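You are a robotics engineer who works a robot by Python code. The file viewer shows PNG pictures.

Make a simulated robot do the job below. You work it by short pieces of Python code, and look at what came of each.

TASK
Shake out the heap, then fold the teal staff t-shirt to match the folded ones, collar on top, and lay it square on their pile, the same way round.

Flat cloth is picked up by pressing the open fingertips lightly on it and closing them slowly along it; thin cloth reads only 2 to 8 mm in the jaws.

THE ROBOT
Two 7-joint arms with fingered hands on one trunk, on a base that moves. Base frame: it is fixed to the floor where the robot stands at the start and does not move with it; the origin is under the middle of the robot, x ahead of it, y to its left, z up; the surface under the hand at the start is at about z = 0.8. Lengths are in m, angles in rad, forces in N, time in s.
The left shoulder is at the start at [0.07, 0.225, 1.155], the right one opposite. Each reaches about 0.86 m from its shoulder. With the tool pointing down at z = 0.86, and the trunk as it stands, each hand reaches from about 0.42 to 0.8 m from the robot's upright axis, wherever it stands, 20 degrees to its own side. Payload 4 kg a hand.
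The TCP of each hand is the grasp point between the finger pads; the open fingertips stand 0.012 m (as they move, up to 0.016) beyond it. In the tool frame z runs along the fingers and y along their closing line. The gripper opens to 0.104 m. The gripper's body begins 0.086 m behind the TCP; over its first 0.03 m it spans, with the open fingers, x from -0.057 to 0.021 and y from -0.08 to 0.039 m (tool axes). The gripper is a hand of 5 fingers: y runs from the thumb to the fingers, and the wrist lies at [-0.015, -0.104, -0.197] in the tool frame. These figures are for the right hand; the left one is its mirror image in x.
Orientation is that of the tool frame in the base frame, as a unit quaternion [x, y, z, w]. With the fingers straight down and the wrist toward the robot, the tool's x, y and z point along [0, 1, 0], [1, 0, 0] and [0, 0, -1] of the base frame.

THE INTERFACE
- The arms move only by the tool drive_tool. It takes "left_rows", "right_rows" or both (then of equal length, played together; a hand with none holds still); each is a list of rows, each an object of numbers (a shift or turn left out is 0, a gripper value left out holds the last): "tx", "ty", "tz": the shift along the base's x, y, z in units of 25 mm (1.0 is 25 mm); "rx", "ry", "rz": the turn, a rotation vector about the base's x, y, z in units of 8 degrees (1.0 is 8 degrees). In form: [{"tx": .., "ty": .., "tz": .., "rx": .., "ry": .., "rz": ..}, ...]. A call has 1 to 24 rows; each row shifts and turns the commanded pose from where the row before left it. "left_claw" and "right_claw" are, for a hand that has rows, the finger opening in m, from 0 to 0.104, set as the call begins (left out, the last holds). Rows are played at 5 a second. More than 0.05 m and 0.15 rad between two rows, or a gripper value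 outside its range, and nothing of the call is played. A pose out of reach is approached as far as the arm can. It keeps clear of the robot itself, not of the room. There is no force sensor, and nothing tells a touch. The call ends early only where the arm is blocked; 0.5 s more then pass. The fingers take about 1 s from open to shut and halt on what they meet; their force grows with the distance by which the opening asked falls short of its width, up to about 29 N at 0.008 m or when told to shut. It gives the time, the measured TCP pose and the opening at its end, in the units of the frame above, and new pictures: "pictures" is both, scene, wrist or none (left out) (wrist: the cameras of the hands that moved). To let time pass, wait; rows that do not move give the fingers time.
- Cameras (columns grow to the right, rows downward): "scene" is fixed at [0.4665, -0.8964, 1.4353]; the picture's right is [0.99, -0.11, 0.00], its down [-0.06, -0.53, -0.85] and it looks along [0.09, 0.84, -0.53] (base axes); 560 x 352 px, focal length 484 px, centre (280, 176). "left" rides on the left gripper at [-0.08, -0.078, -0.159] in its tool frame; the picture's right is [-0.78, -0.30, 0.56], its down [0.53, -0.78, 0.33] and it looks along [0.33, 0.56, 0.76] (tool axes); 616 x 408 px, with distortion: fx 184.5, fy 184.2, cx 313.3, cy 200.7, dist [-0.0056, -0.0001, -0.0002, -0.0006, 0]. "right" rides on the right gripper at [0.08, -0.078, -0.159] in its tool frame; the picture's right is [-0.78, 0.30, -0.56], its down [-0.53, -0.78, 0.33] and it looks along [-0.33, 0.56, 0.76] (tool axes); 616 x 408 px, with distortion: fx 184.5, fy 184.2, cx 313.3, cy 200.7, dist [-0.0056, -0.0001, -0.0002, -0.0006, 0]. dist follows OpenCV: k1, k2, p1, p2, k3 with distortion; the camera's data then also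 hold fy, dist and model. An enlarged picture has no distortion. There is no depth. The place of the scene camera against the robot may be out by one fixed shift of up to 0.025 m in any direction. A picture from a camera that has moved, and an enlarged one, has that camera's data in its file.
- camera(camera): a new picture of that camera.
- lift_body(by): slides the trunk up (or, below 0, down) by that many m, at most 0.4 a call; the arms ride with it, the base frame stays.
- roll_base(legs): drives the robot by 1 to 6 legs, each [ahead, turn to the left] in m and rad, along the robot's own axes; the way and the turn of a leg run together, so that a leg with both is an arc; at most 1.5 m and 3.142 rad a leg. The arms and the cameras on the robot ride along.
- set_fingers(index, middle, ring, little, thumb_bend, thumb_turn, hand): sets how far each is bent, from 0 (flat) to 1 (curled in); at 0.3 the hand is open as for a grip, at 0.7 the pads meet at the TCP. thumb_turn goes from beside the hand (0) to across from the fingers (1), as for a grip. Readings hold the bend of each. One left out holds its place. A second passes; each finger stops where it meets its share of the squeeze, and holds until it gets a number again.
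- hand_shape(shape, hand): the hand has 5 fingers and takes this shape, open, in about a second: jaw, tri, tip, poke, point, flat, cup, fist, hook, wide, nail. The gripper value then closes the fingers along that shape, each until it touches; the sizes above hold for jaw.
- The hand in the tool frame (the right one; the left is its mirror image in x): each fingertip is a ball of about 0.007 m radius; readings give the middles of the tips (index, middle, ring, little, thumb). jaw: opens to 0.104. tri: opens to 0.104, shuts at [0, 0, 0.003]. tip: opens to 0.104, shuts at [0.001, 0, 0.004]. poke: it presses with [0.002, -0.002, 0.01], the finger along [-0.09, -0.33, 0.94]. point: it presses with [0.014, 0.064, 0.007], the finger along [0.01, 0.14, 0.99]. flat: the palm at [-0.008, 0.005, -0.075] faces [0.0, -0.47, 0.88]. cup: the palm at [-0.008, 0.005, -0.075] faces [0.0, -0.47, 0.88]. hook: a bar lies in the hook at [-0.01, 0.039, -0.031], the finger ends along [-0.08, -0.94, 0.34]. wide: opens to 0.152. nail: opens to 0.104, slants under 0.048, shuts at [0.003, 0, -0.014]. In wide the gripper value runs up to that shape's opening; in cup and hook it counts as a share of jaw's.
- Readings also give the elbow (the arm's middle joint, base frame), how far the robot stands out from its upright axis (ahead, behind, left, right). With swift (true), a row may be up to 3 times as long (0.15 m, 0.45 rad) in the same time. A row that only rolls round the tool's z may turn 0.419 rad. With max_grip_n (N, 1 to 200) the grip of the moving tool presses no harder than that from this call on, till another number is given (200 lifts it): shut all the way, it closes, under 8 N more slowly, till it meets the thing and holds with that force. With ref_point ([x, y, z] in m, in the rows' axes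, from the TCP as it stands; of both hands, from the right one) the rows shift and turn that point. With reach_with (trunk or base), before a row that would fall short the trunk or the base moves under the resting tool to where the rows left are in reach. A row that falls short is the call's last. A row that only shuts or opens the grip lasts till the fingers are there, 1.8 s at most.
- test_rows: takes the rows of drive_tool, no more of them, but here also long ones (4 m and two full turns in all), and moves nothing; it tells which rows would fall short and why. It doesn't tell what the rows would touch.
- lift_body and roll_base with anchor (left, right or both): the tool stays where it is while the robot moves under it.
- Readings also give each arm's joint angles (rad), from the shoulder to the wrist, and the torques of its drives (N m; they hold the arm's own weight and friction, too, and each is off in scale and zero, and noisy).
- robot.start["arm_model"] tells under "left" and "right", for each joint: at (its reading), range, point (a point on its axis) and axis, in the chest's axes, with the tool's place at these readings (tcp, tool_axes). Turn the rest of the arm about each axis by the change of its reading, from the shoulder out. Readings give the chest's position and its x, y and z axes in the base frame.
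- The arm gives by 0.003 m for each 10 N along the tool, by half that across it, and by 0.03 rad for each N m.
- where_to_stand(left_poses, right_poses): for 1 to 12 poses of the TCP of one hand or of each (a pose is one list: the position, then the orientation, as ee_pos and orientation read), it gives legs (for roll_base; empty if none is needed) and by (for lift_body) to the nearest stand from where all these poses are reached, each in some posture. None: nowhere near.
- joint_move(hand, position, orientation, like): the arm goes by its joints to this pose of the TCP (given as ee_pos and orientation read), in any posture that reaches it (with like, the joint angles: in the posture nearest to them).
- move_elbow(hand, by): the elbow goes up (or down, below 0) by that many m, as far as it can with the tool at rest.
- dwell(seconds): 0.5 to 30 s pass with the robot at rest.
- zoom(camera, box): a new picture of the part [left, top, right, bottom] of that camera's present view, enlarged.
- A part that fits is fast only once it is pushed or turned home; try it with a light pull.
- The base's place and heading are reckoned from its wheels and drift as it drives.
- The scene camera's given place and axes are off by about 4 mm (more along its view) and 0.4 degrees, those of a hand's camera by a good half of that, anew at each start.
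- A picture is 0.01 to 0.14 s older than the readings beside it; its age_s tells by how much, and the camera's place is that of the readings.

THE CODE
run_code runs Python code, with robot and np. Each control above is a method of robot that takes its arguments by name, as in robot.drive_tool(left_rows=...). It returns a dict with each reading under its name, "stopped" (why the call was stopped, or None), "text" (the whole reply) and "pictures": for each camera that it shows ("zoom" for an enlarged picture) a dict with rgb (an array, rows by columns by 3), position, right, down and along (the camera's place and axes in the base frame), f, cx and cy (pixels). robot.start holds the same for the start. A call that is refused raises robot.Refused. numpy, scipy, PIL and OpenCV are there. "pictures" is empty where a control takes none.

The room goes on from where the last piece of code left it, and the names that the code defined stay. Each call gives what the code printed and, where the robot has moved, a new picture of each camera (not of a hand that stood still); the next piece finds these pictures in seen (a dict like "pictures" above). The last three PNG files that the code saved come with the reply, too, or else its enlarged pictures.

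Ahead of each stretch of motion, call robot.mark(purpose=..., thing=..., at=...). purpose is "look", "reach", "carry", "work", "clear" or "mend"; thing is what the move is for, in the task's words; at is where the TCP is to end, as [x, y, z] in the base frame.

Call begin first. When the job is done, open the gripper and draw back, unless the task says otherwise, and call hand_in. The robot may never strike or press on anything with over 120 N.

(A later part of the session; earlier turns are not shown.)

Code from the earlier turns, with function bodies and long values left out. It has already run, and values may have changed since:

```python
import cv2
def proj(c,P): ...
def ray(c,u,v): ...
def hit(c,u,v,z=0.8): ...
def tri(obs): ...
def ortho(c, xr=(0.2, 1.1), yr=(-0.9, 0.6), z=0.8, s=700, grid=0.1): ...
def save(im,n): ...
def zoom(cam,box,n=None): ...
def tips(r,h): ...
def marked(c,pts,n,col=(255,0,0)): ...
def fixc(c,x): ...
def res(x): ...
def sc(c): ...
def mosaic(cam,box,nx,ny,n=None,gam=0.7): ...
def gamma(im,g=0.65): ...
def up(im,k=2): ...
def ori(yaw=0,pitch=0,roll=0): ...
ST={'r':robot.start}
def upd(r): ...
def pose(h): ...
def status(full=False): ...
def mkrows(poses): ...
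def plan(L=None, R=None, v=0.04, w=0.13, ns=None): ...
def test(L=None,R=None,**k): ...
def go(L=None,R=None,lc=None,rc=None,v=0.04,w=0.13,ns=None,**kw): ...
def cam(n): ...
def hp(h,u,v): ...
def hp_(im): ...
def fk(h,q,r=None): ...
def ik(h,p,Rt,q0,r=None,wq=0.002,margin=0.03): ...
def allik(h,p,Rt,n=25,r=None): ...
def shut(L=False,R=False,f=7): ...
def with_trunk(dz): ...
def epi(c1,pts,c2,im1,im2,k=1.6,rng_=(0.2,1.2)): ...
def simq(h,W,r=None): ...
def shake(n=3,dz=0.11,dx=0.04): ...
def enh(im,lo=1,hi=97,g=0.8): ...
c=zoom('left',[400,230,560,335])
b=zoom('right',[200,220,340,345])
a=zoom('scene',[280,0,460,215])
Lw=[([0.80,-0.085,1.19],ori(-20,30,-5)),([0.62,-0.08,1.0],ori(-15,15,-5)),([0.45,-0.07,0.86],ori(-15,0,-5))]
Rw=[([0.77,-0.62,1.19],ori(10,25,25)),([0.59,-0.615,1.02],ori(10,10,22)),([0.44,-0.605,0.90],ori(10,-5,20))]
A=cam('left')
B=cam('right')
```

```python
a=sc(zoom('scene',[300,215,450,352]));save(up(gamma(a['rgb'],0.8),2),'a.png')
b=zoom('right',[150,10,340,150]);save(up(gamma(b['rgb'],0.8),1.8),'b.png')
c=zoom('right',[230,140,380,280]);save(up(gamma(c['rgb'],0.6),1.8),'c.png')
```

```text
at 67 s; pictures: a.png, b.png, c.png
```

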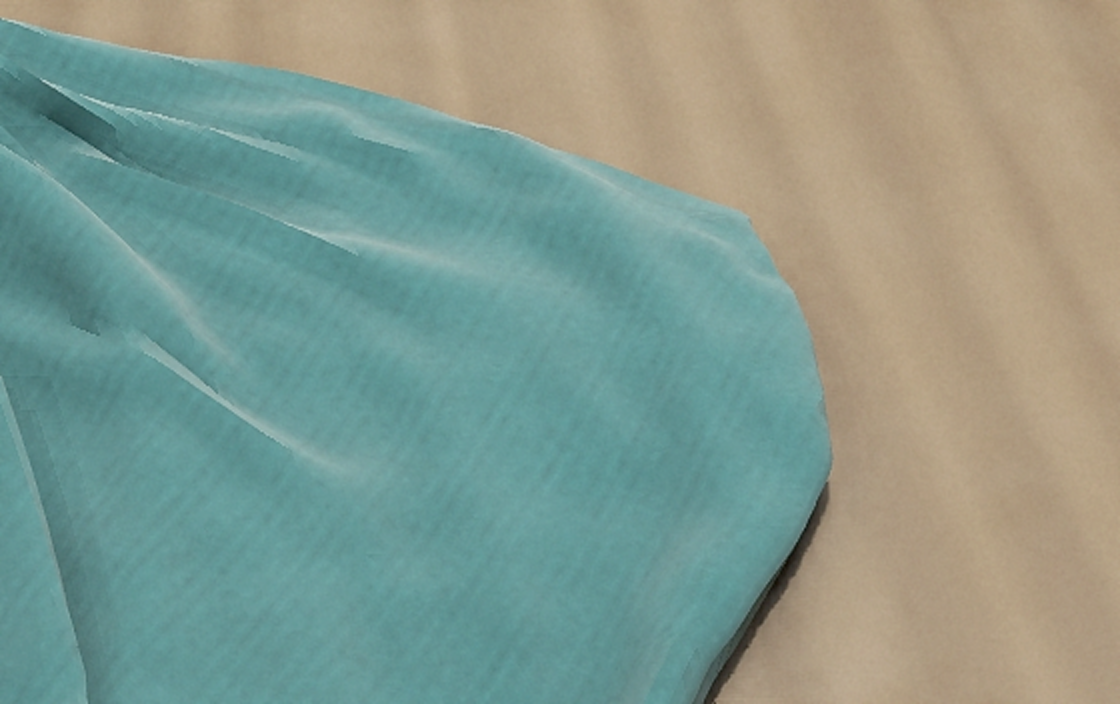

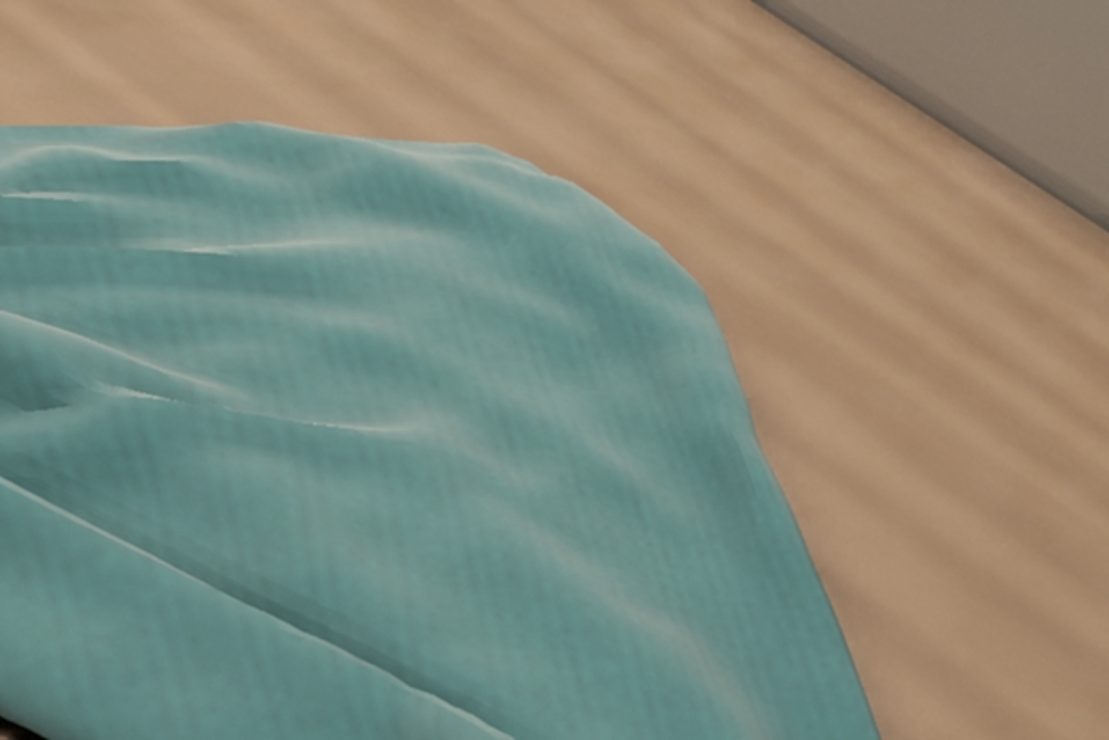

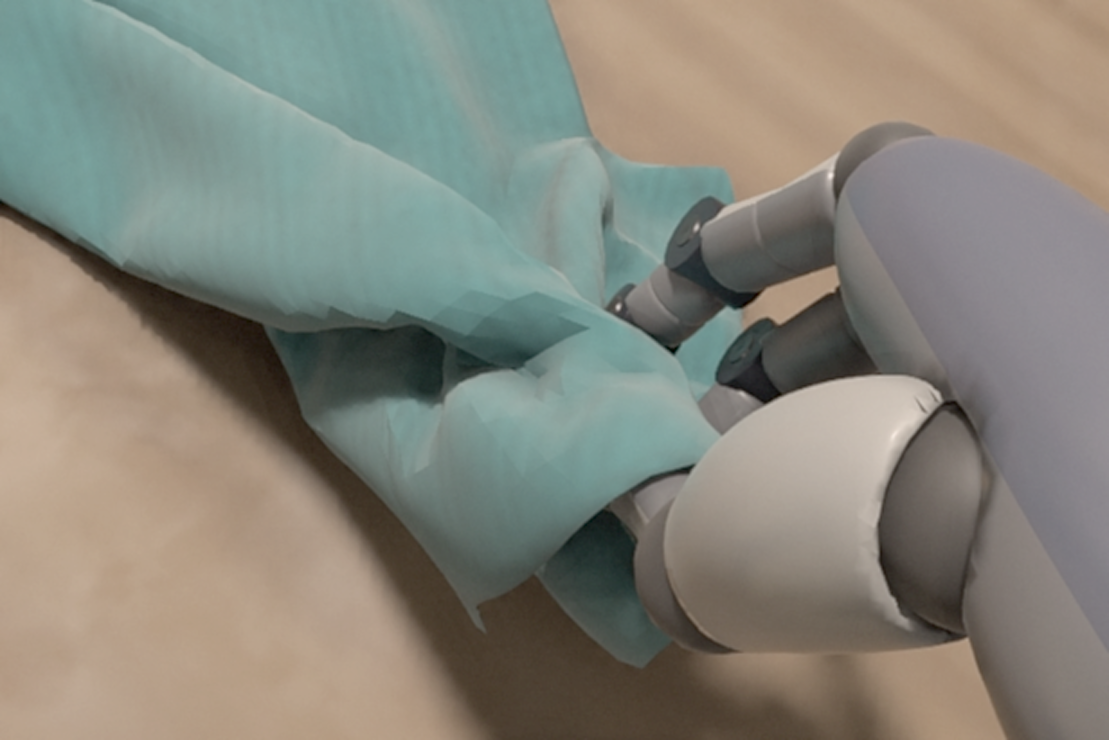

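```python
q0,e=ik('left',np.array([0.47,-0.06,1.03]),ori(-15,5,0),np.array(ST['r']['left_joint angles']));print(q0.round(2),e)
pt,Rt=np.array([0.74,-0.25,1.0]),ori(-20,15)
q1,e=ik('left',pt,Rt,np.array([0.8,0.5,-0.8,1.3,0.6,-0.8,0.4]));print(q1.round(2),e)
for s in np.linspace(0,1,9):
    a_,Ra,pts=fk('left',q0+(q1-q0)*s);print(a_.round(2),pts[3].round(2),pts[5].round(2),(a_+Ra.apply([-0.08,-0.078,-0.159])).round(2))
for pp in (0,10,20,30):
  for dz in (0,-0.1):
    q,e=ik('left',np.array([0.77,-0.275,0.812]),ori(-20,pp),q1,with_trunk(dz));print(pp,dz,q.round(2),round(e,4))
print(hit(a,750/2,215/2,0.805),hit(a,830/2,470/2,0.805),hit(b,480/1.8,145/1.8,0.805),hit(b,705/1.8,295/1.8,0.805))
print(tri([(a,750/2,215/2),(b,480/1.8,145/1.8)]))
```

```text
[-0.23  0.63 -0.1   2.48 -2.77  1.37 -2.74] 0.0055828985851352755
[ 0.72  0.33 -0.86  1.46  0.26 -0.96  0.61] 1.6010650667773815e-05
[ 0.47 -0.06  1.03] [0.14 0.16 1.09] [ 0.36 -0.01  1.21] [ 0.37 -0.11  1.18]
[ 0.49 -0.18  1.06] [0.17 0.15 1.08] [ 0.4  -0.03  1.2 ] [ 0.41 -0.12  1.23]
[ 0.51 -0.25  1.14] [0.2  0.13 1.07] [ 0.43 -0.04  1.18] [ 0.48 -0.1   1.26]
[ 0.55 -0.26  1.22] [0.23 0.12 1.07] [ 0.46 -0.06  1.17] [ 0.55 -0.07  1.23]
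[ 0.63 -0.24  1.26] [0.26 0.1  1.07] [ 0.49 -0.09  1.16] [ 0.6  -0.07  1.16]
[ 0.71 -0.21  1.23] [0.3  0.09 1.08] [ 0.52 -0.11  1.16] [ 0.61 -0.12  1.09]
[ 0.76 -0.21  1.15] [0.33 0.07 1.09] [ 0.55 -0.14  1.16] [ 0.59 -0.18  1.07]
[ 0.77 -0.22  1.07] [0.36 0.05 1.1 ] [ 0.58 -0.16  1.16] [ 0.58 -0.24  1.09]
[ 0.74 -0.25  1.  ] [0.39 0.04 1.12] [ 0.6  -0.18  1.16] [ 0.6  -0.29  1.13]
0 0 [ 0.94 -0.18 -0.73  0.13  0.48 -0.41  0.11] 0.0072
0 -0.1 [ 0.88  0.07 -0.87  0.83  0.44 -0.87  0.38] 0.0
10 0 [ 0.81 -0.04 -0.93  0.44  0.27 -0.34  0.49] 0.0001
10 -0.1 [ 0.78  0.15 -0.9   1.    0.28 -0.74  0.54] 0.0
20 0 [ 0.66 -0.04 -0.67  0.55 -0.24 -0.2   0.71] 0.0001
20 -0.1 [ 0.68  0.17 -0.86  1.08  0.04 -0.59  0.69] 0.0
30 0 [ 0.77  0.05 -1.39  0.52 -1.14 -0.35  2.3 ] 0.0004
30 -0.1 [ 0.53  0.12 -0.68  1.1  -0.27 -0.4   0.75] 0.0
[ 0.80574369 -0.18944904  0.805     ] [ 0.78814911 -0.31877703  0.805     ] [ 0.79966732 -0.1894641   0.805     ] [ 0.7898755  -0.32369805  0.805     ]
(array([ 0.80937598, -0.18099941,  0.79833868]), [array([-0.4, -0.9]), array([0.7, 0.9])])
at 67 s; pictures: none, as the robot has not moved
```

```python
robot.mark(purpose='clear',thing='teal staff t-shirt: side seam',at=[0.48,-0.06,0.99])
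go(L=[(None,None),([0.48,-0.06,0.99],ori(-15,0,0))],lc=0.08,ns=[3,0])
pt,Rt=np.array([0.76,-0.275,0.97]),ori(-20,12)
q1,e=ik('left',pt,Rt,q1);
robot.mark(purpose='reach',thing='teal staff t-shirt: hem corner',at=[0.775,-0.28,0.812])
upd(robot.joint_move(hand='left',position=pt.tolist(),orientation=Rt.as_quat().tolist(),like=q1.tolist()))
upd(robot.lift_body(by=-0.08,anchor='right'))
status()
a=zoom('left',[230,130,480,330]);save(up(gamma(a['rgb'],0.7),1.8),'a.png')
```

```text
left [ 0.76  -0.276  0.89 ] ypr [-20.  12.  -0.] gap 0.0803 elb [0.4, -0.004, 1.048] q [ 0.76  0.2  -0.85  1.24  0.26 -0.9   0.56]
right [ 0.439 -0.606  0.9  ] ypr [10. -5. 20.] gap 0.0088 elb [0.086, -0.799, 1.181] q [-0.28  1.3  -0.16  2.01  1.36 -0.68  0.22]
t 76.2 base [0.0716, -0.2545, -0.085] chest [0.0712, -0.2535, 1.2745] out [0.76, 0.27, 0.36, 0.62]
at 76 s; pictures: scene, left, a.png
```

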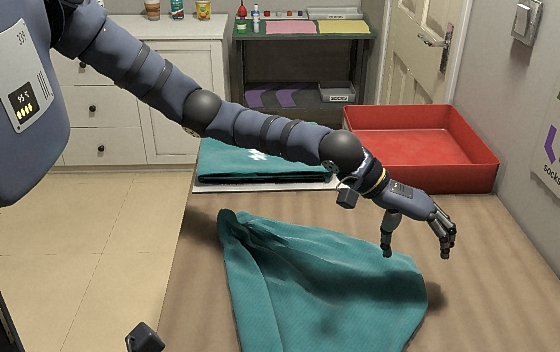

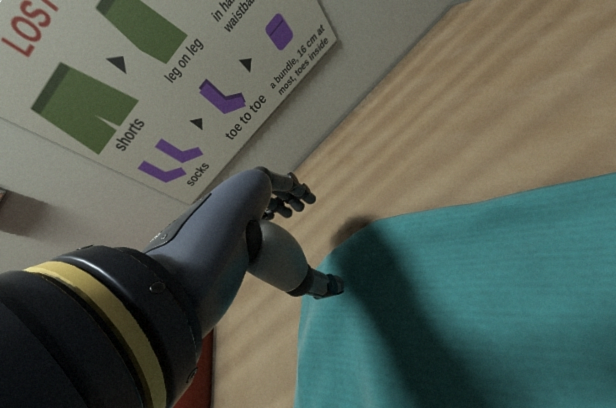

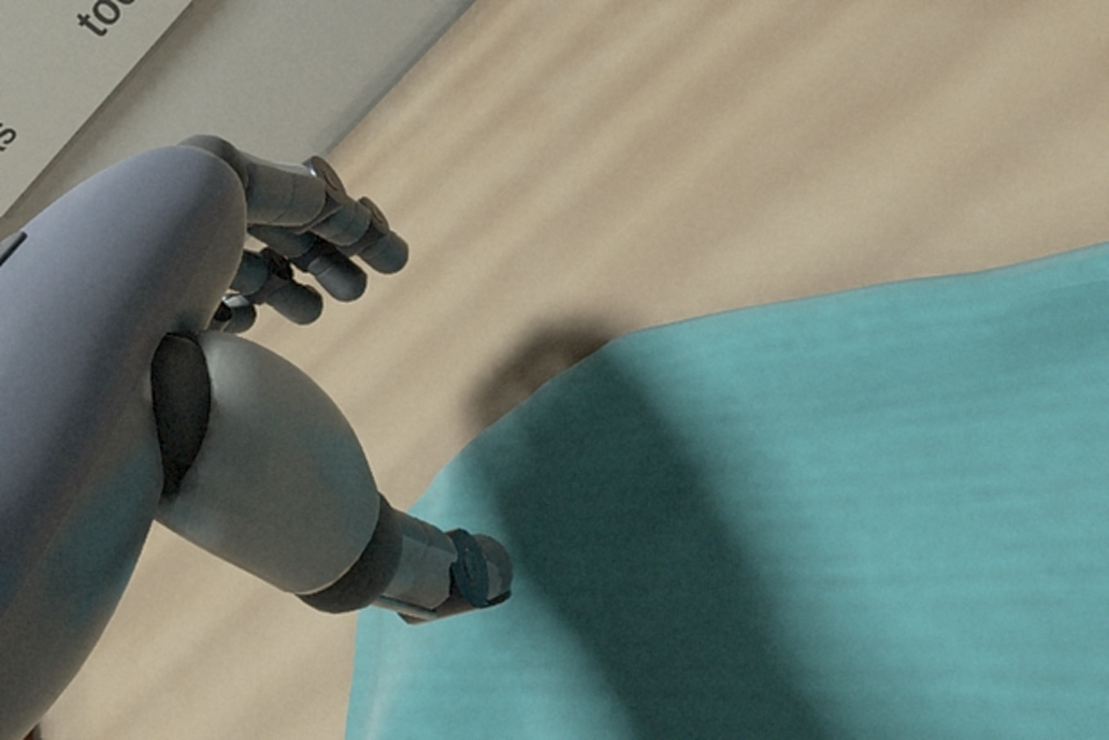

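```python
Lw=[([0.772,-0.28,0.84],ori(-15,0)),([0.772,-0.28,0.8125],None)]
test(L=Lw)
go(L=Lw,v=[0.03,0.015])
status()
def fing(h):
    r=ST['r'];print(h,'gap',r[h+'_finger_gap'],r[h+'_bend'],r[h+'_fingertips'],'pos',r[h+'_ee_pos'])
fing('left')
shut(L=True,f=7);fing('left')
```

```text
every row is in reach
left fingertips at the last pose, as now bent (base frame): [[0.816, -0.297, 0.808], [0.821, -0.281, 0.808], [0.824, -0.264, 0.812], [0.829, -0.25, 0.826], [0.725, -0.267, 0.809]]
left [ 0.772 -0.279  0.812] ypr [-15.  -0.   0.] gap 0.0803 elb [0.42, -0.073, 1.073] q [ 0.88  0.   -0.85  0.72  0.35 -0.82  0.47]
right [ 0.438 -0.606  0.9  ] ypr [10. -5. 20.] gap 0.0088 elb [0.086, -0.799, 1.181] q [-0.28  1.3  -0.16  2.01  1.36 -0.68  0.21]
t 77.9 base [0.0716, -0.2545, -0.085] chest [0.0707, -0.2531, 1.2746] out [0.78, 0.27, 0.31, 0.62]
left gap 0.0803 [0.39, 0.39, 0.39, 0.4, 0.39, 0.99] [[-0.0055, 0.047, 0.0044], [0.0118, 0.0477, 0.0039], [0.0283, 0.0467, 0.0005], [0.043, 0.0482, -0.0141], [0.0012, -0.0484, 0.0028]] pos [0.7721, -0.279, 0.8124]
gaps 0.0396 0.0088 t 79.7
left gap 0.0396 [0.59, 0.58, 0.58, 0.61, 0.52, 1.0] [[-0.0069, 0.0223, 0.0037], [0.0108, 0.0229, 0.0039], [0.0283, 0.0235, 0.0003], [0.0416, 0.0206, -0.0121], [0.0004, -0.0326, 0.0028]] pos [0.7718, -0.2793, 0.8125]
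at 80 s; pictures: scene, left
```

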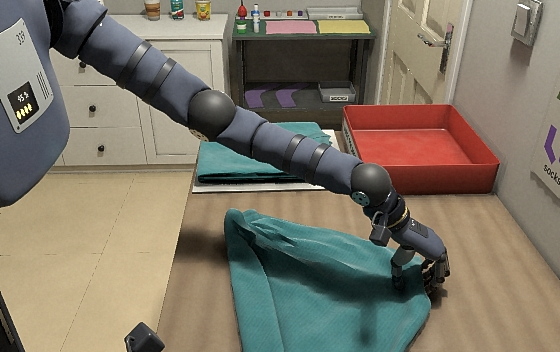

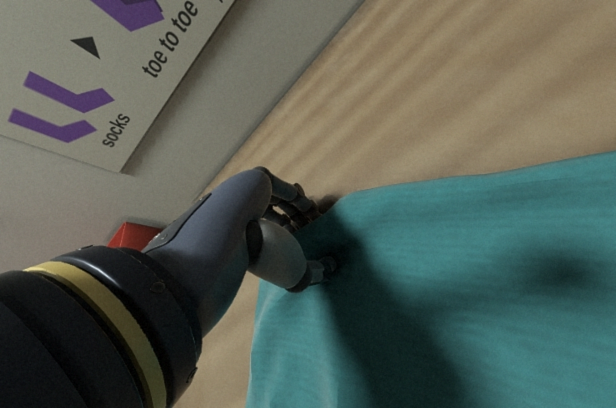

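```python
r=upd(robot.dwell(seconds=1.0));fing('left')
a=zoom('left',[260,170,400,290]);save(up(gamma(a['rgb'],0.45),1.6),'a.png')
b=zoom('scene',[370,235,465,315]);save(up(gamma(b['rgb'],0.55),1.6),'b.png')
```

```text
left gap 0.0 [0.7, 0.71, 0.72, 0.72, 0.69, 1.0] [[-0.0057, 0.0025, 0.0039], [0.0097, 0.0018, 0.0052], [0.0275, 0.0004, -0.0003], [0.0417, 0.0017, -0.0126], [0.0007, -0.0153, 0.0032]] pos [0.7717, -0.2796, 0.8137]
at 83 s; pictures: scene, left, a.png, b.png
```

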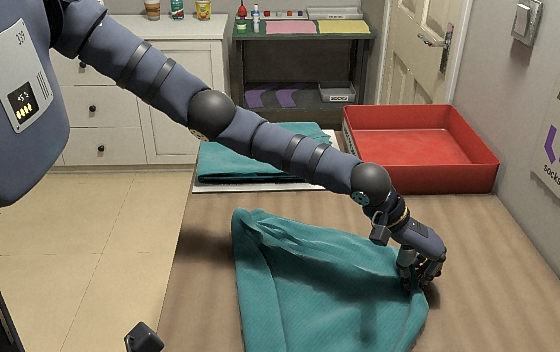

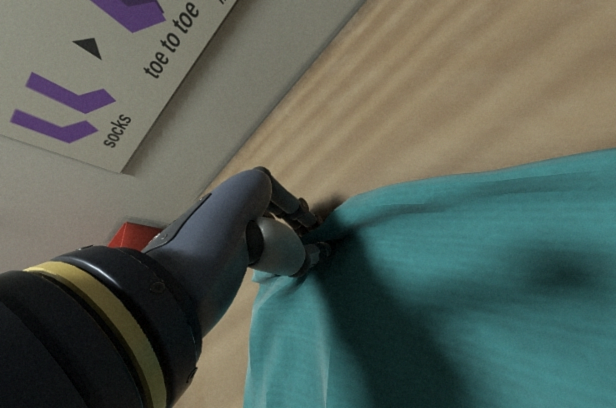

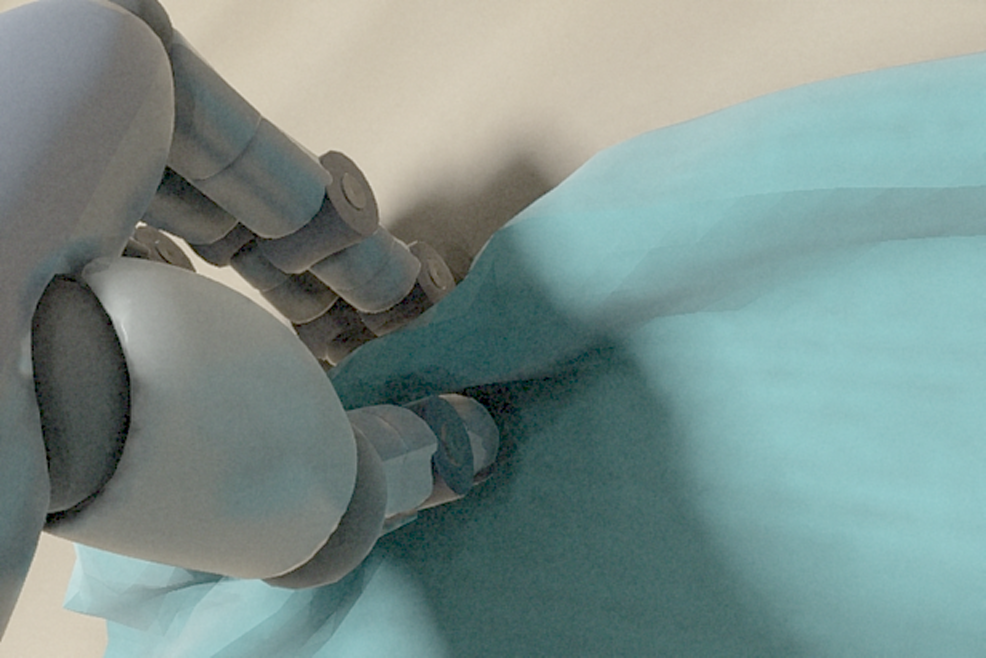

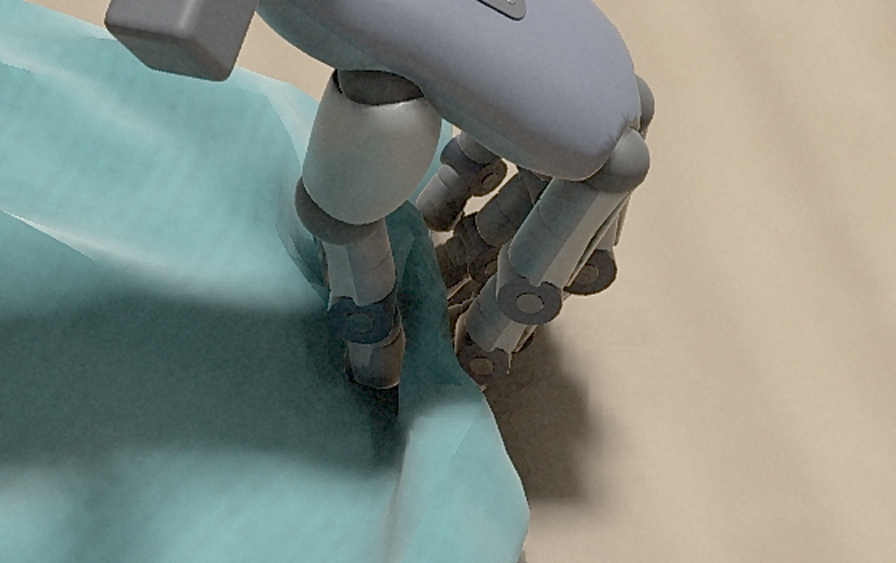

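```python
robot.mark(purpose='work',thing='teal staff t-shirt: lift by shoulder and hem corner, shake out',at=[0.6,-0.09,1.5])
Lw=[(None,None),([0.76,-0.27,0.88],None),([0.66,-0.16,1.12],ori(-15,15)),([0.60,-0.09,1.38],ori(-15,30))]
Rw=[(None,None),([0.45,-0.60,0.94],None),([0.52,-0.585,1.13],ori(10,10,20)),([0.56,-0.57,1.38],ori(10,25,20))]
test(L=Lw,R=Rw)
go(L=Lw,R=Rw,lc=0,rc=0,max_grip_n=200,ns=[2,0,0,0],v=[0.03,0.03,0.045,0.045])
upd(robot.lift_body(by=0.12))
status();fing('left');fing('right')
```

```text
every row is in reach
left fingertips at the last pose, as now bent (base frame): [[0.603, -0.096, 1.376], [0.606, -0.081, 1.375], [0.607, -0.062, 1.378], [0.606, -0.047, 1.389], [0.589, -0.085, 1.367]]
right fingertips at the last pose, as now bent (base frame): [[0.582, -0.56, 1.389], [0.557, -0.58, 1.373], [0.575, -0.594, 1.372], [0.618, -0.608, 1.405], [0.569, -0.566, 1.395]]
left [ 0.6   -0.089  1.497] ypr [-15.  30.   0.] gap 0.0 elb [0.424, 0.164, 1.371] q [ 1.4   0.76 -0.45  2.14  0.96 -1.78  0.7 ]
right [ 0.561 -0.57   1.499] ypr [10. 25. 20.] gap 0.0088 elb [0.265, -0.779, 1.361] q [ 1.26  1.04 -0.33  1.87  1.52 -1.43  0.48]
t 90.5 base [0.0716, -0.2545, -0.085] chest [0.0713, -0.2532, 1.3947] out [0.59, 0.27, 0.53, 0.58]
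left gap 0.0 [0.7, 0.7, 0.71, 0.72, 0.68, 1.0] [[-0.0057, 0.0025, 0.0039], [0.0125, 0.003, 0.0056], [0.0277, 0.0011, -0.0002], [0.0417, 0.0017, -0.0126], [0.0007, -0.0131, 0.004]] pos [0.5998, -0.0892, 1.4972]
right gap 0.0088 [0.58, 0.74, 0.7, 0.33, 0.79, 1.0] [[0.006, 0.0245, 0.0029], [-0.0103, -0.0076, 0.0003], [-0.0282, 0.0049, 0.0009], [-0.0438, 0.0555, -0.0177], [0.0063, 0.014, -0.0093]] pos [0.5612, -0.57, 1.4988]
at 91 s; pictures: scene, right, left
```

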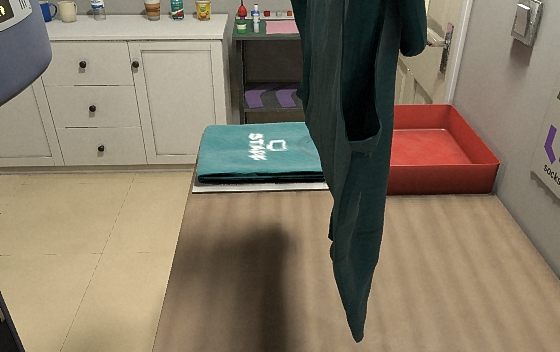

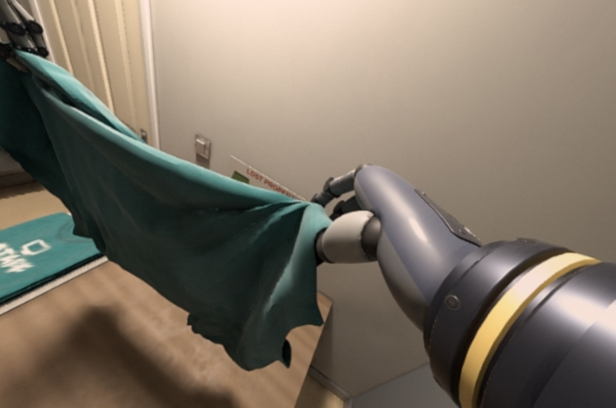

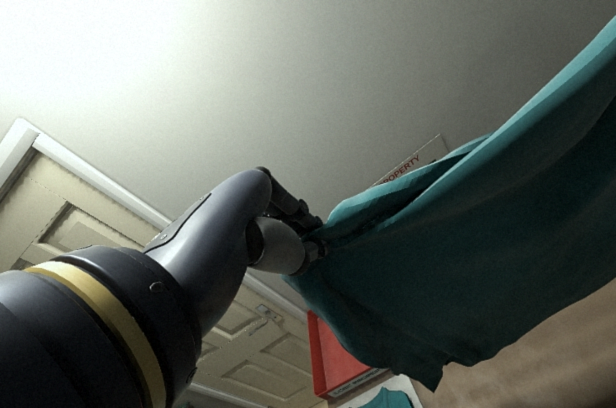

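```python
def planeview(c,o,eu,ev,ur,vr,s=700,grid=0.1):
    U,V=np.meshgrid(np.arange(ur[0],ur[1],1/s),np.arange(vr[0],vr[1],1/s))
    P=np.array(o)+U[...,None]*np.array(eu)+V[...,None]*np.array(ev)
    uv=proj(c,P).astype(np.float32);im=np.ascontiguousarray(cv2.remap(c['rgb'],uv[...,0]-.5,uv[...,1]-.5,cv2.INTER_CUBIC))
    im=gamma(im,0.5);ov=im.copy()
    for u in np.arange(np.ceil(ur[0]/grid)*grid,ur[1],grid): cv2.line(ov,(int((u-ur[0])*s),0),(int((u-ur[0])*s),5000),(255,255,0),1)
    for v in np.arange(np.ceil(vr[0]/grid)*grid,vr[1],grid): cv2.line(ov,(0,int((v-vr[0])*s)),(5000,int((v-vr[0])*s)),(255,255,0),1)
    return cv2.addWeighted(ov,0.3,im,0.7,0)
b=zoom('right',[0,30,370,400]);c=zoom('left',[250,100,616,408])
pl,pr=pose('left')[0],pose('right')[0];eu=(pr-pl)/np.linalg.norm(pr-pl)
save(np.hstack([planeview(x,pl,eu,[0,0,-1],(-0.2,0.7),(-0.05,0.75),650) for x in (c,b)]),'a.png')
save(up(gamma(b['rgb'],0.5),2),'b.png');save(up(gamma(c['rgb'],0.45),1.8),'c.png')
```

```text
at 92 s; pictures: a.png, b.png, c.png
```

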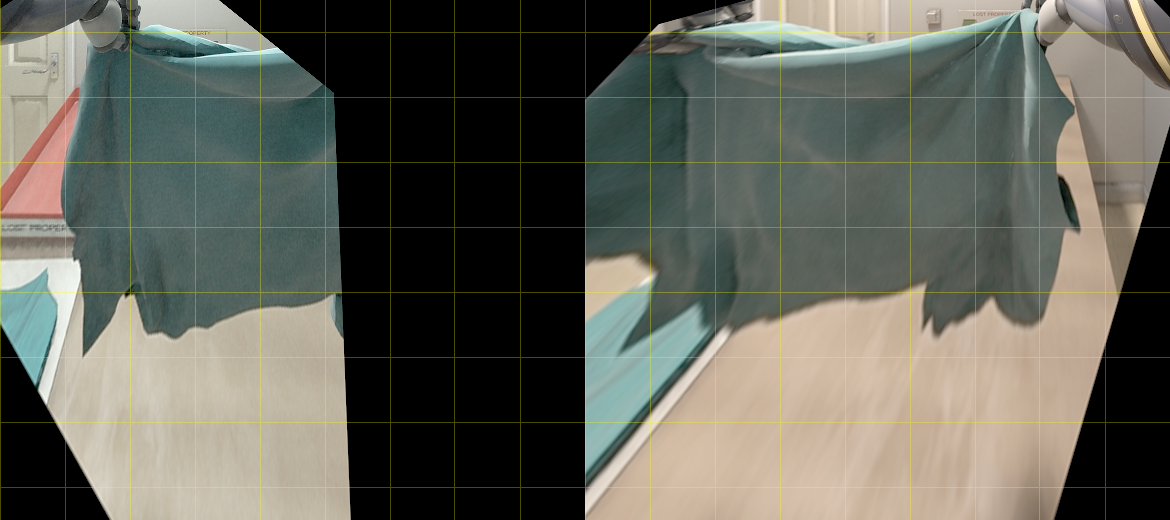

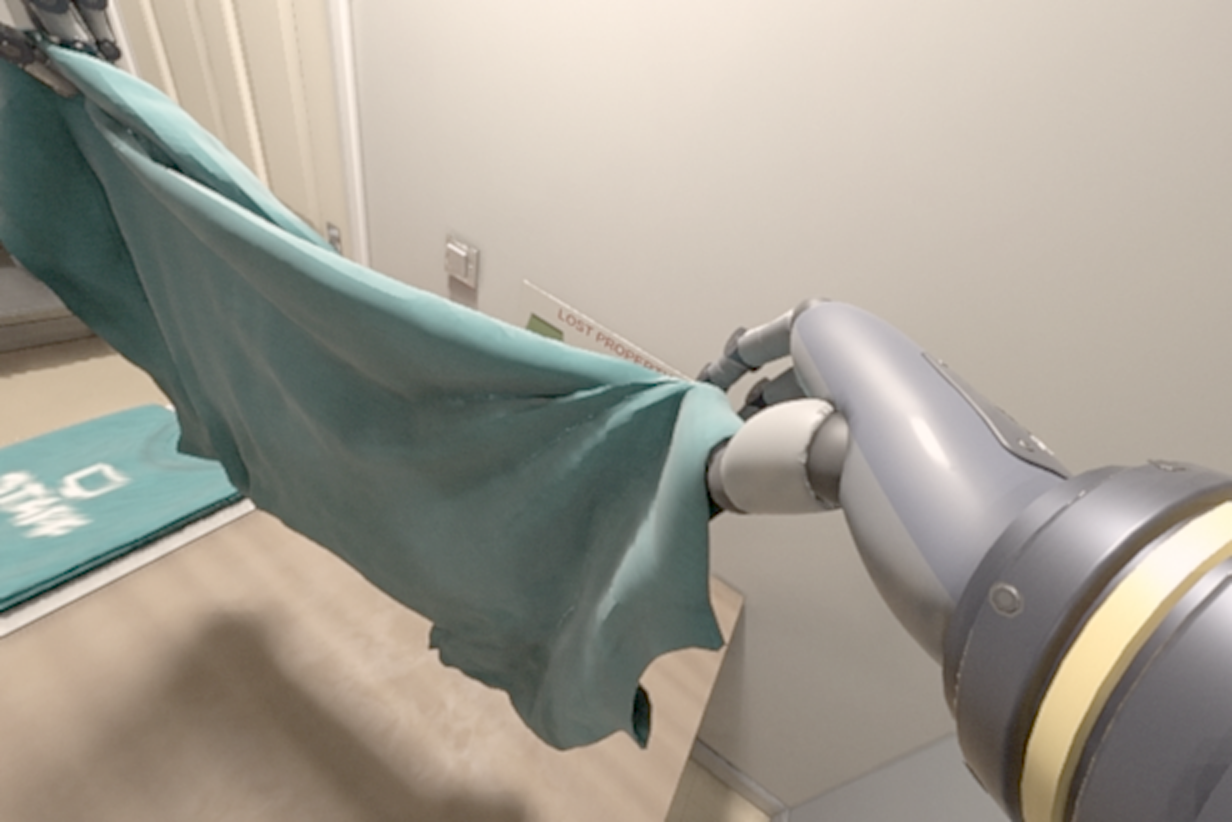

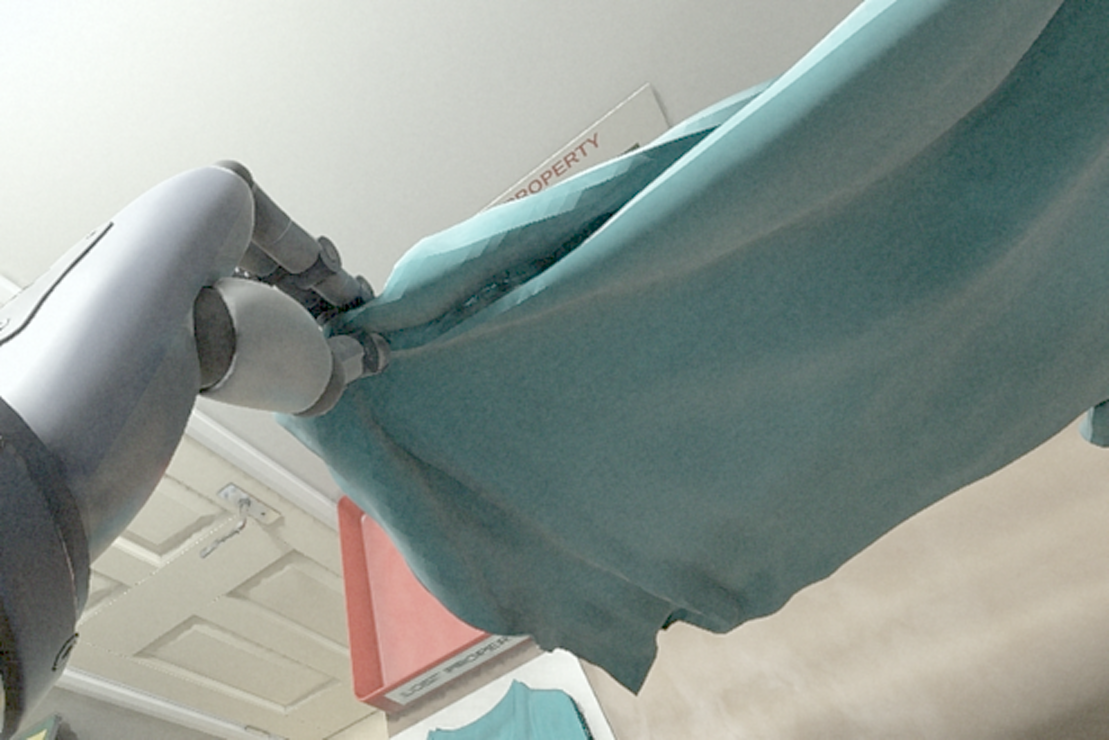

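```python
Lw=[([0.52,-0.125,1.47],ori(-15,25)),([0.53,-0.125,1.42],ori(-15,25)),([0.88,-0.14,1.02],ori(-15,30))]
Rw=[([0.485,-0.61,1.47],ori(10,22,20)),([0.495,-0.61,1.42],ori(10,22,20)),([0.845,-0.625,1.02],ori(10,28,20))]
test(L=Lw,R=Rw);simq('left',Lw);simq('right',Rw)
```

```text
right hand would fall short: row 19 (row 19: the arm is stretched; short by 0.037 m and 0.0 rad; the last pose is in reach with the trunk moved by -0.1 m; with reach_with the robot looks for a place from which the rows are in reach)
left fingertips at the last pose, as now bent (base frame): [[0.883, -0.148, 1.019], [0.889, -0.131, 1.017], [0.888, -0.114, 1.021], [0.887, -0.099, 1.032], [0.871, -0.137, 1.011]]
right fingertips at the last pose, as now bent (base frame): [[0.865, -0.616, 1.03], [0.841, -0.636, 1.013], [0.858, -0.65, 1.013], [0.9, -0.665, 1.047], [0.852, -0.622, 1.036]]
left [ 0.52  -0.125  1.47 ] [ 1.52  0.73 -0.54  2.35  1.12 -1.98  1.  ] err 0.0 elb [0.43 0.15 1.4 ]
left [ 0.53  -0.125  1.42 ] [ 1.36  0.8  -0.56  2.44  1.02 -1.88  1.  ] err 0.0 elb [0.42 0.17 1.36]
left [ 0.88 -0.14  1.02] [ 0.9   0.36 -0.97  0.85  0.22 -0.28  0.73] err 0.0 elb [0.42 0.04 1.21]
right [ 0.485 -0.61   1.47 ] [ 0.84  1.29  0.06  2.    1.75 -1.4   0.43] err 0.0 elb [ 0.17 -0.81  1.35]
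right [ 0.495 -0.61   1.42 ] [ 0.55  1.19  0.27  2.07  1.65 -1.39  0.39] err 0.0 elb [ 0.17 -0.8   1.3 ]
right [ 0.845 -0.625  1.02 ] [ 1.08  0.3  -0.04  0.13  1.54 -0.77 -1.36] err 0.0271 elb [ 0.4  -0.6   1.26]
at 92 s; pictures: scene
```

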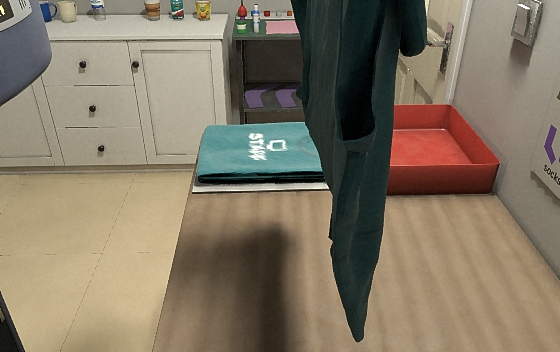

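```python
robot.mark(purpose='work',thing='teal staff t-shirt: spread it on the table',at=[0.84,-0.625,1.0])
go(L=[([0.52,-0.125,1.52],ori(-15,27))],R=[([0.485,-0.61,1.52],ori(10,24,18))],v=0.03)
upd(robot.lift_body(by=-0.1))
Lw=[([0.88,-0.14,1.0],ori(-15,30))];Rw=[([0.845,-0.625,1.0],ori(0,30,8))]
test(L=Lw,R=Rw)
go(L=Lw,R=Rw,v=0.04)
status()
A=cam('left');B=cam('right');C=sc(cam('scene'))
save(np.hstack([ortho(x,(0.3,1.05),(-0.8,0.1),0.805,500) for x in (A,B,C)]),'a.png')
```

```text
every row is in reach
left fingertips at the last pose, as now bent (base frame): [[0.885, -0.146, 0.998], [0.891, -0.129, 0.996], [0.89, -0.112, 1.0], [0.889, -0.098, 1.011], [0.874, -0.136, 0.99]]
right fingertips at the last pose, as now bent (base frame): [[0.868, -0.618, 1.009], [0.84, -0.634, 0.994], [0.853, -0.652, 0.997], [0.888, -0.671, 1.036], [0.853, -0.62, 1.014]]
left [ 0.884 -0.139  1.   ] ypr [-15.  30.   0.] gap 0.0 elb [0.437, 0.078, 1.152] q [ 1.05  0.48 -1.12  1.06  0.37 -0.45  0.78]
right [ 0.846 -0.624  0.998] ypr [-0. 30.  8.] gap 0.0088 elb [0.349, -0.649, 1.122] q [ 0.9   0.48 -0.59  0.87  1.03 -0.44 -0.18]
t 100.5 base [0.0716, -0.2545, -0.085] chest [0.0713, -0.2532, 1.2943] out [0.86, 0.27, 0.44, 0.44]
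at 102 s; pictures: scene, right, left, a.png
```

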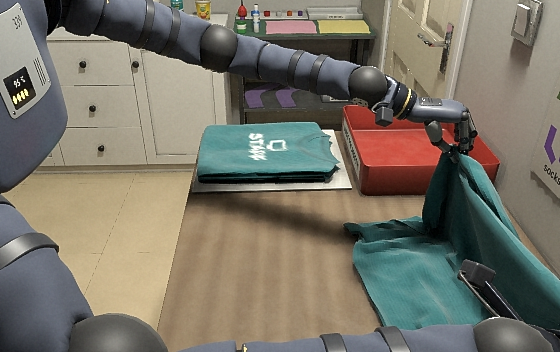

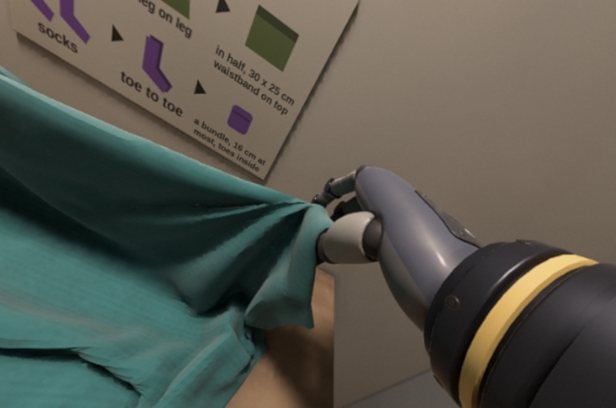

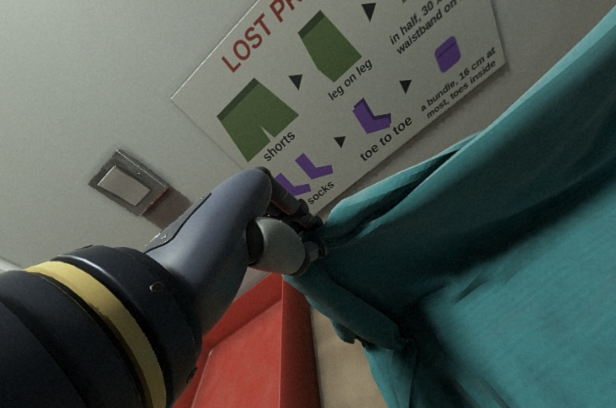

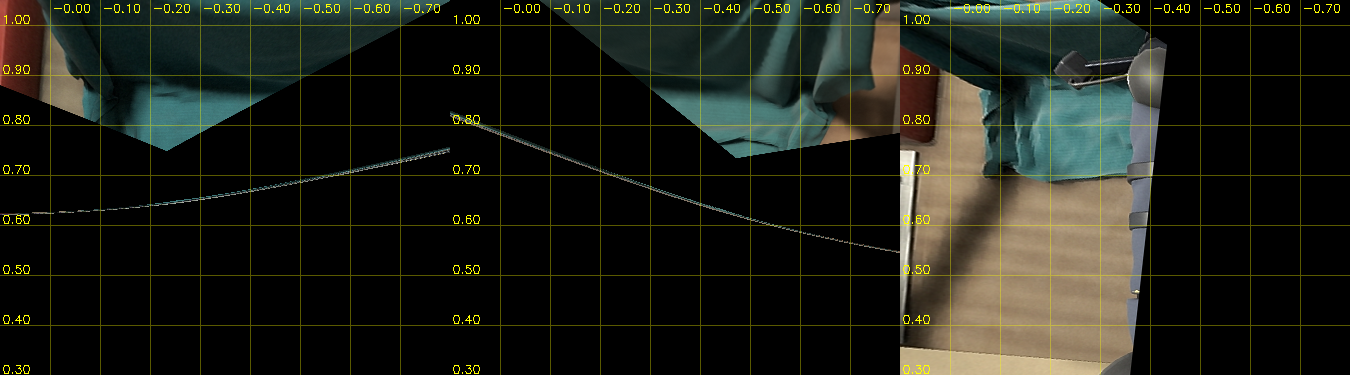

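```python
robot.mark(purpose='clear',thing='teal staff t-shirt',at=[0.82,-0.64,1.07])
go(L=[([0.89,-0.14,0.975],None),(None,None),([0.86,-0.11,1.07],ori(-15,15))],R=[([0.85,-0.625,0.975],None),(None,None),([0.80,-0.64,1.07],ori(0,15,0))],lc=0.09,rc=0.10,ns=[2,4,0],v=0.03)
fing('left');fing('right')
```

```text
left gap 0.0906 [0.35, 0.35, 0.36, 0.36, 0.35, 0.98] [[-0.0058, 0.0519, 0.0051], [0.0108, 0.0528, 0.004], [0.0272, 0.0518, 0.0009], [0.0433, 0.0521, -0.0159], [-0.0002, -0.0527, 0.003]] pos [0.8589, -0.1107, 1.071]
right gap 0.0961 [0.32, 0.32, 0.32, 0.33, 0.34, 0.97] [[0.0056, 0.056, 0.0043], [-0.0105, 0.0572, 0.0038], [-0.0276, 0.0572, 0.0001], [-0.0438, 0.0555, -0.0177], [-0.0002, -0.058, 0.002]] pos [0.7997, -0.641, 1.0712]
at 104 s; pictures: scene, right, left
```

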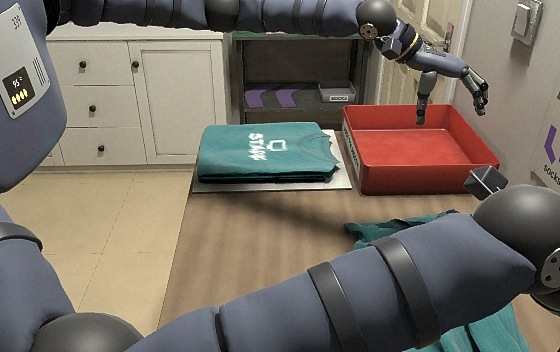

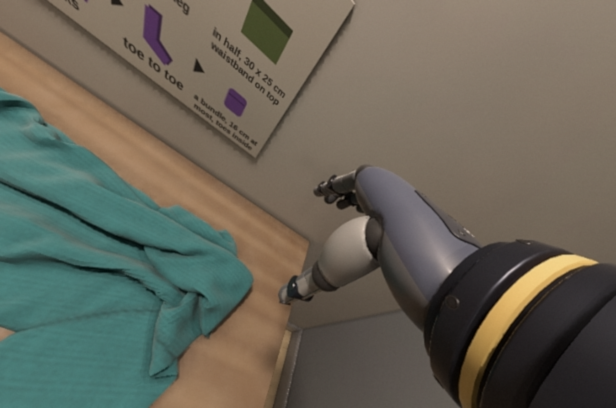

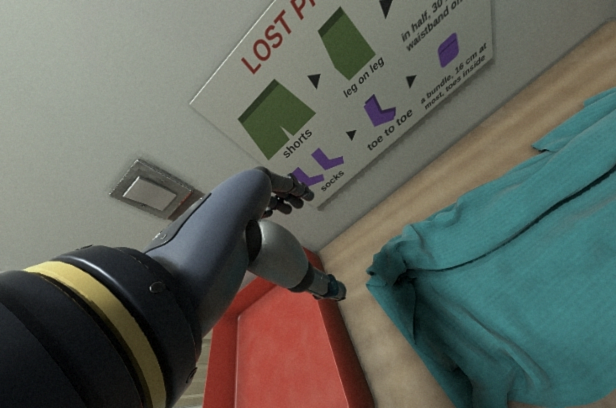

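```python
robot.mark(purpose='reach',thing='teal staff t-shirt: near sleeve and hem corner',at=[0.58,-0.57,1.0])
go(L=[([0.68,-0.08,1.0],ori(-10,0))],R=[([0.56,-0.58,1.0],ori(0,0))],lc=0.07,rc=0.07,v=0.045)
def views(xr=(0.3,1.05),yr=(-0.8,0.1),z=0.803,s=700,n='a.png',scene=False,grid=0.1):
    global A,B,C
    A=cam('left');B=cam('right');C=sc(cam('scene'))
    save(np.hstack([gamma(ortho(x,xr,yr,z,s,grid),0.8) for x in ((A,B,C) if scene else (A,B))]),n)
views()
```

```text
at 107 s; pictures: scene, right, left, a.png
```

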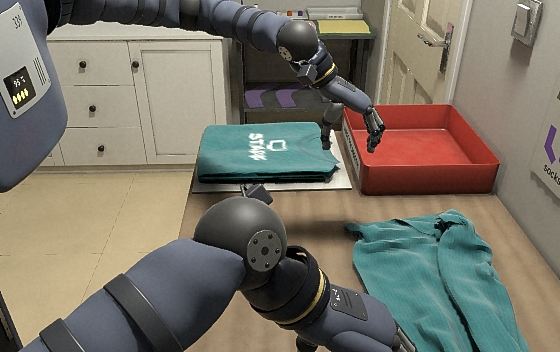

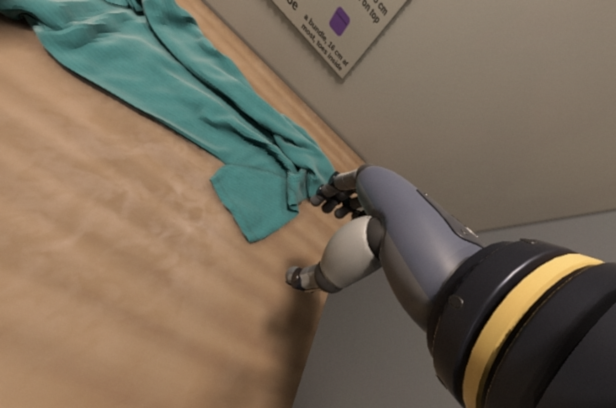

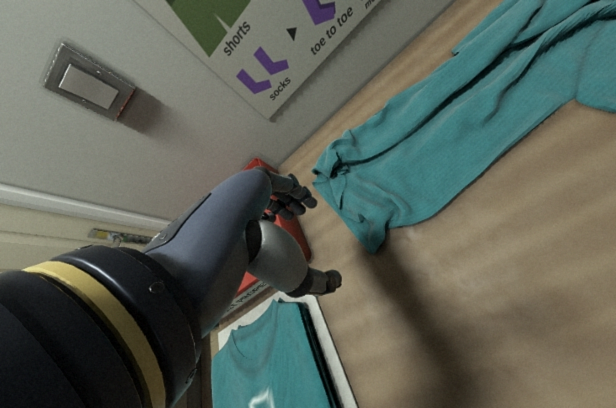

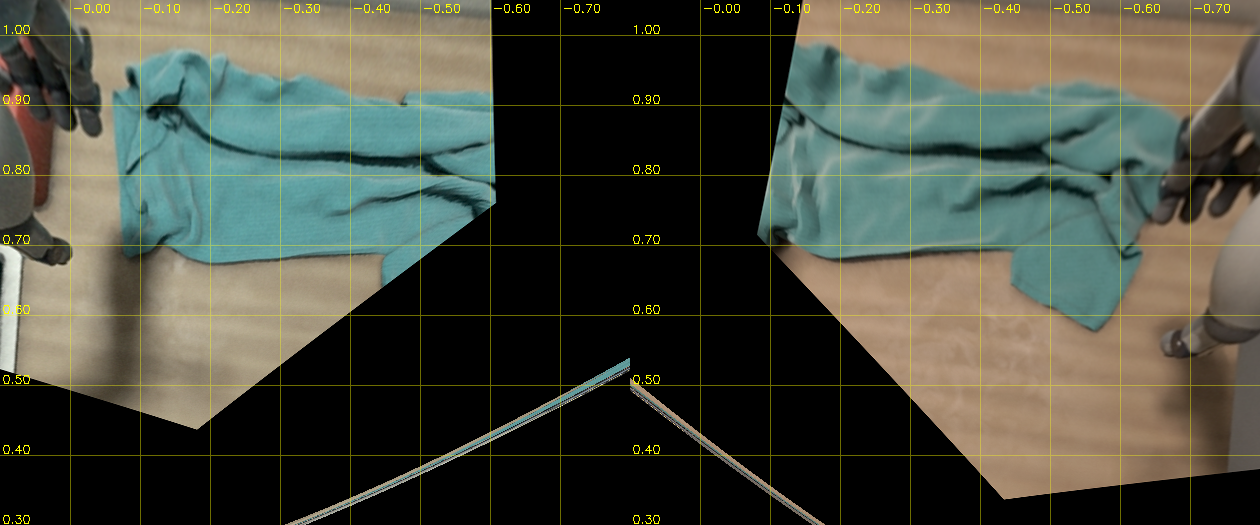

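```python
a=zoom('left',[300,150,440,270]);save(up(gamma(a['rgb'],0.5),1.7),'a.png')
b=zoom('right',[195,140,345,255]);save(up(gamma(b['rgb'],0.6),1.7),'b.png')
c=sc(zoom('scene',[335,200,470,285]))
save(np.hstack([gamma(ortho(x,(0.64,0.92),(-0.26,-0.02),0.806,2200,0.05),0.6) for x in (a,c)]),'c.png')
```

```text
at 107 s; pictures: a.png, b.png, c.png
```

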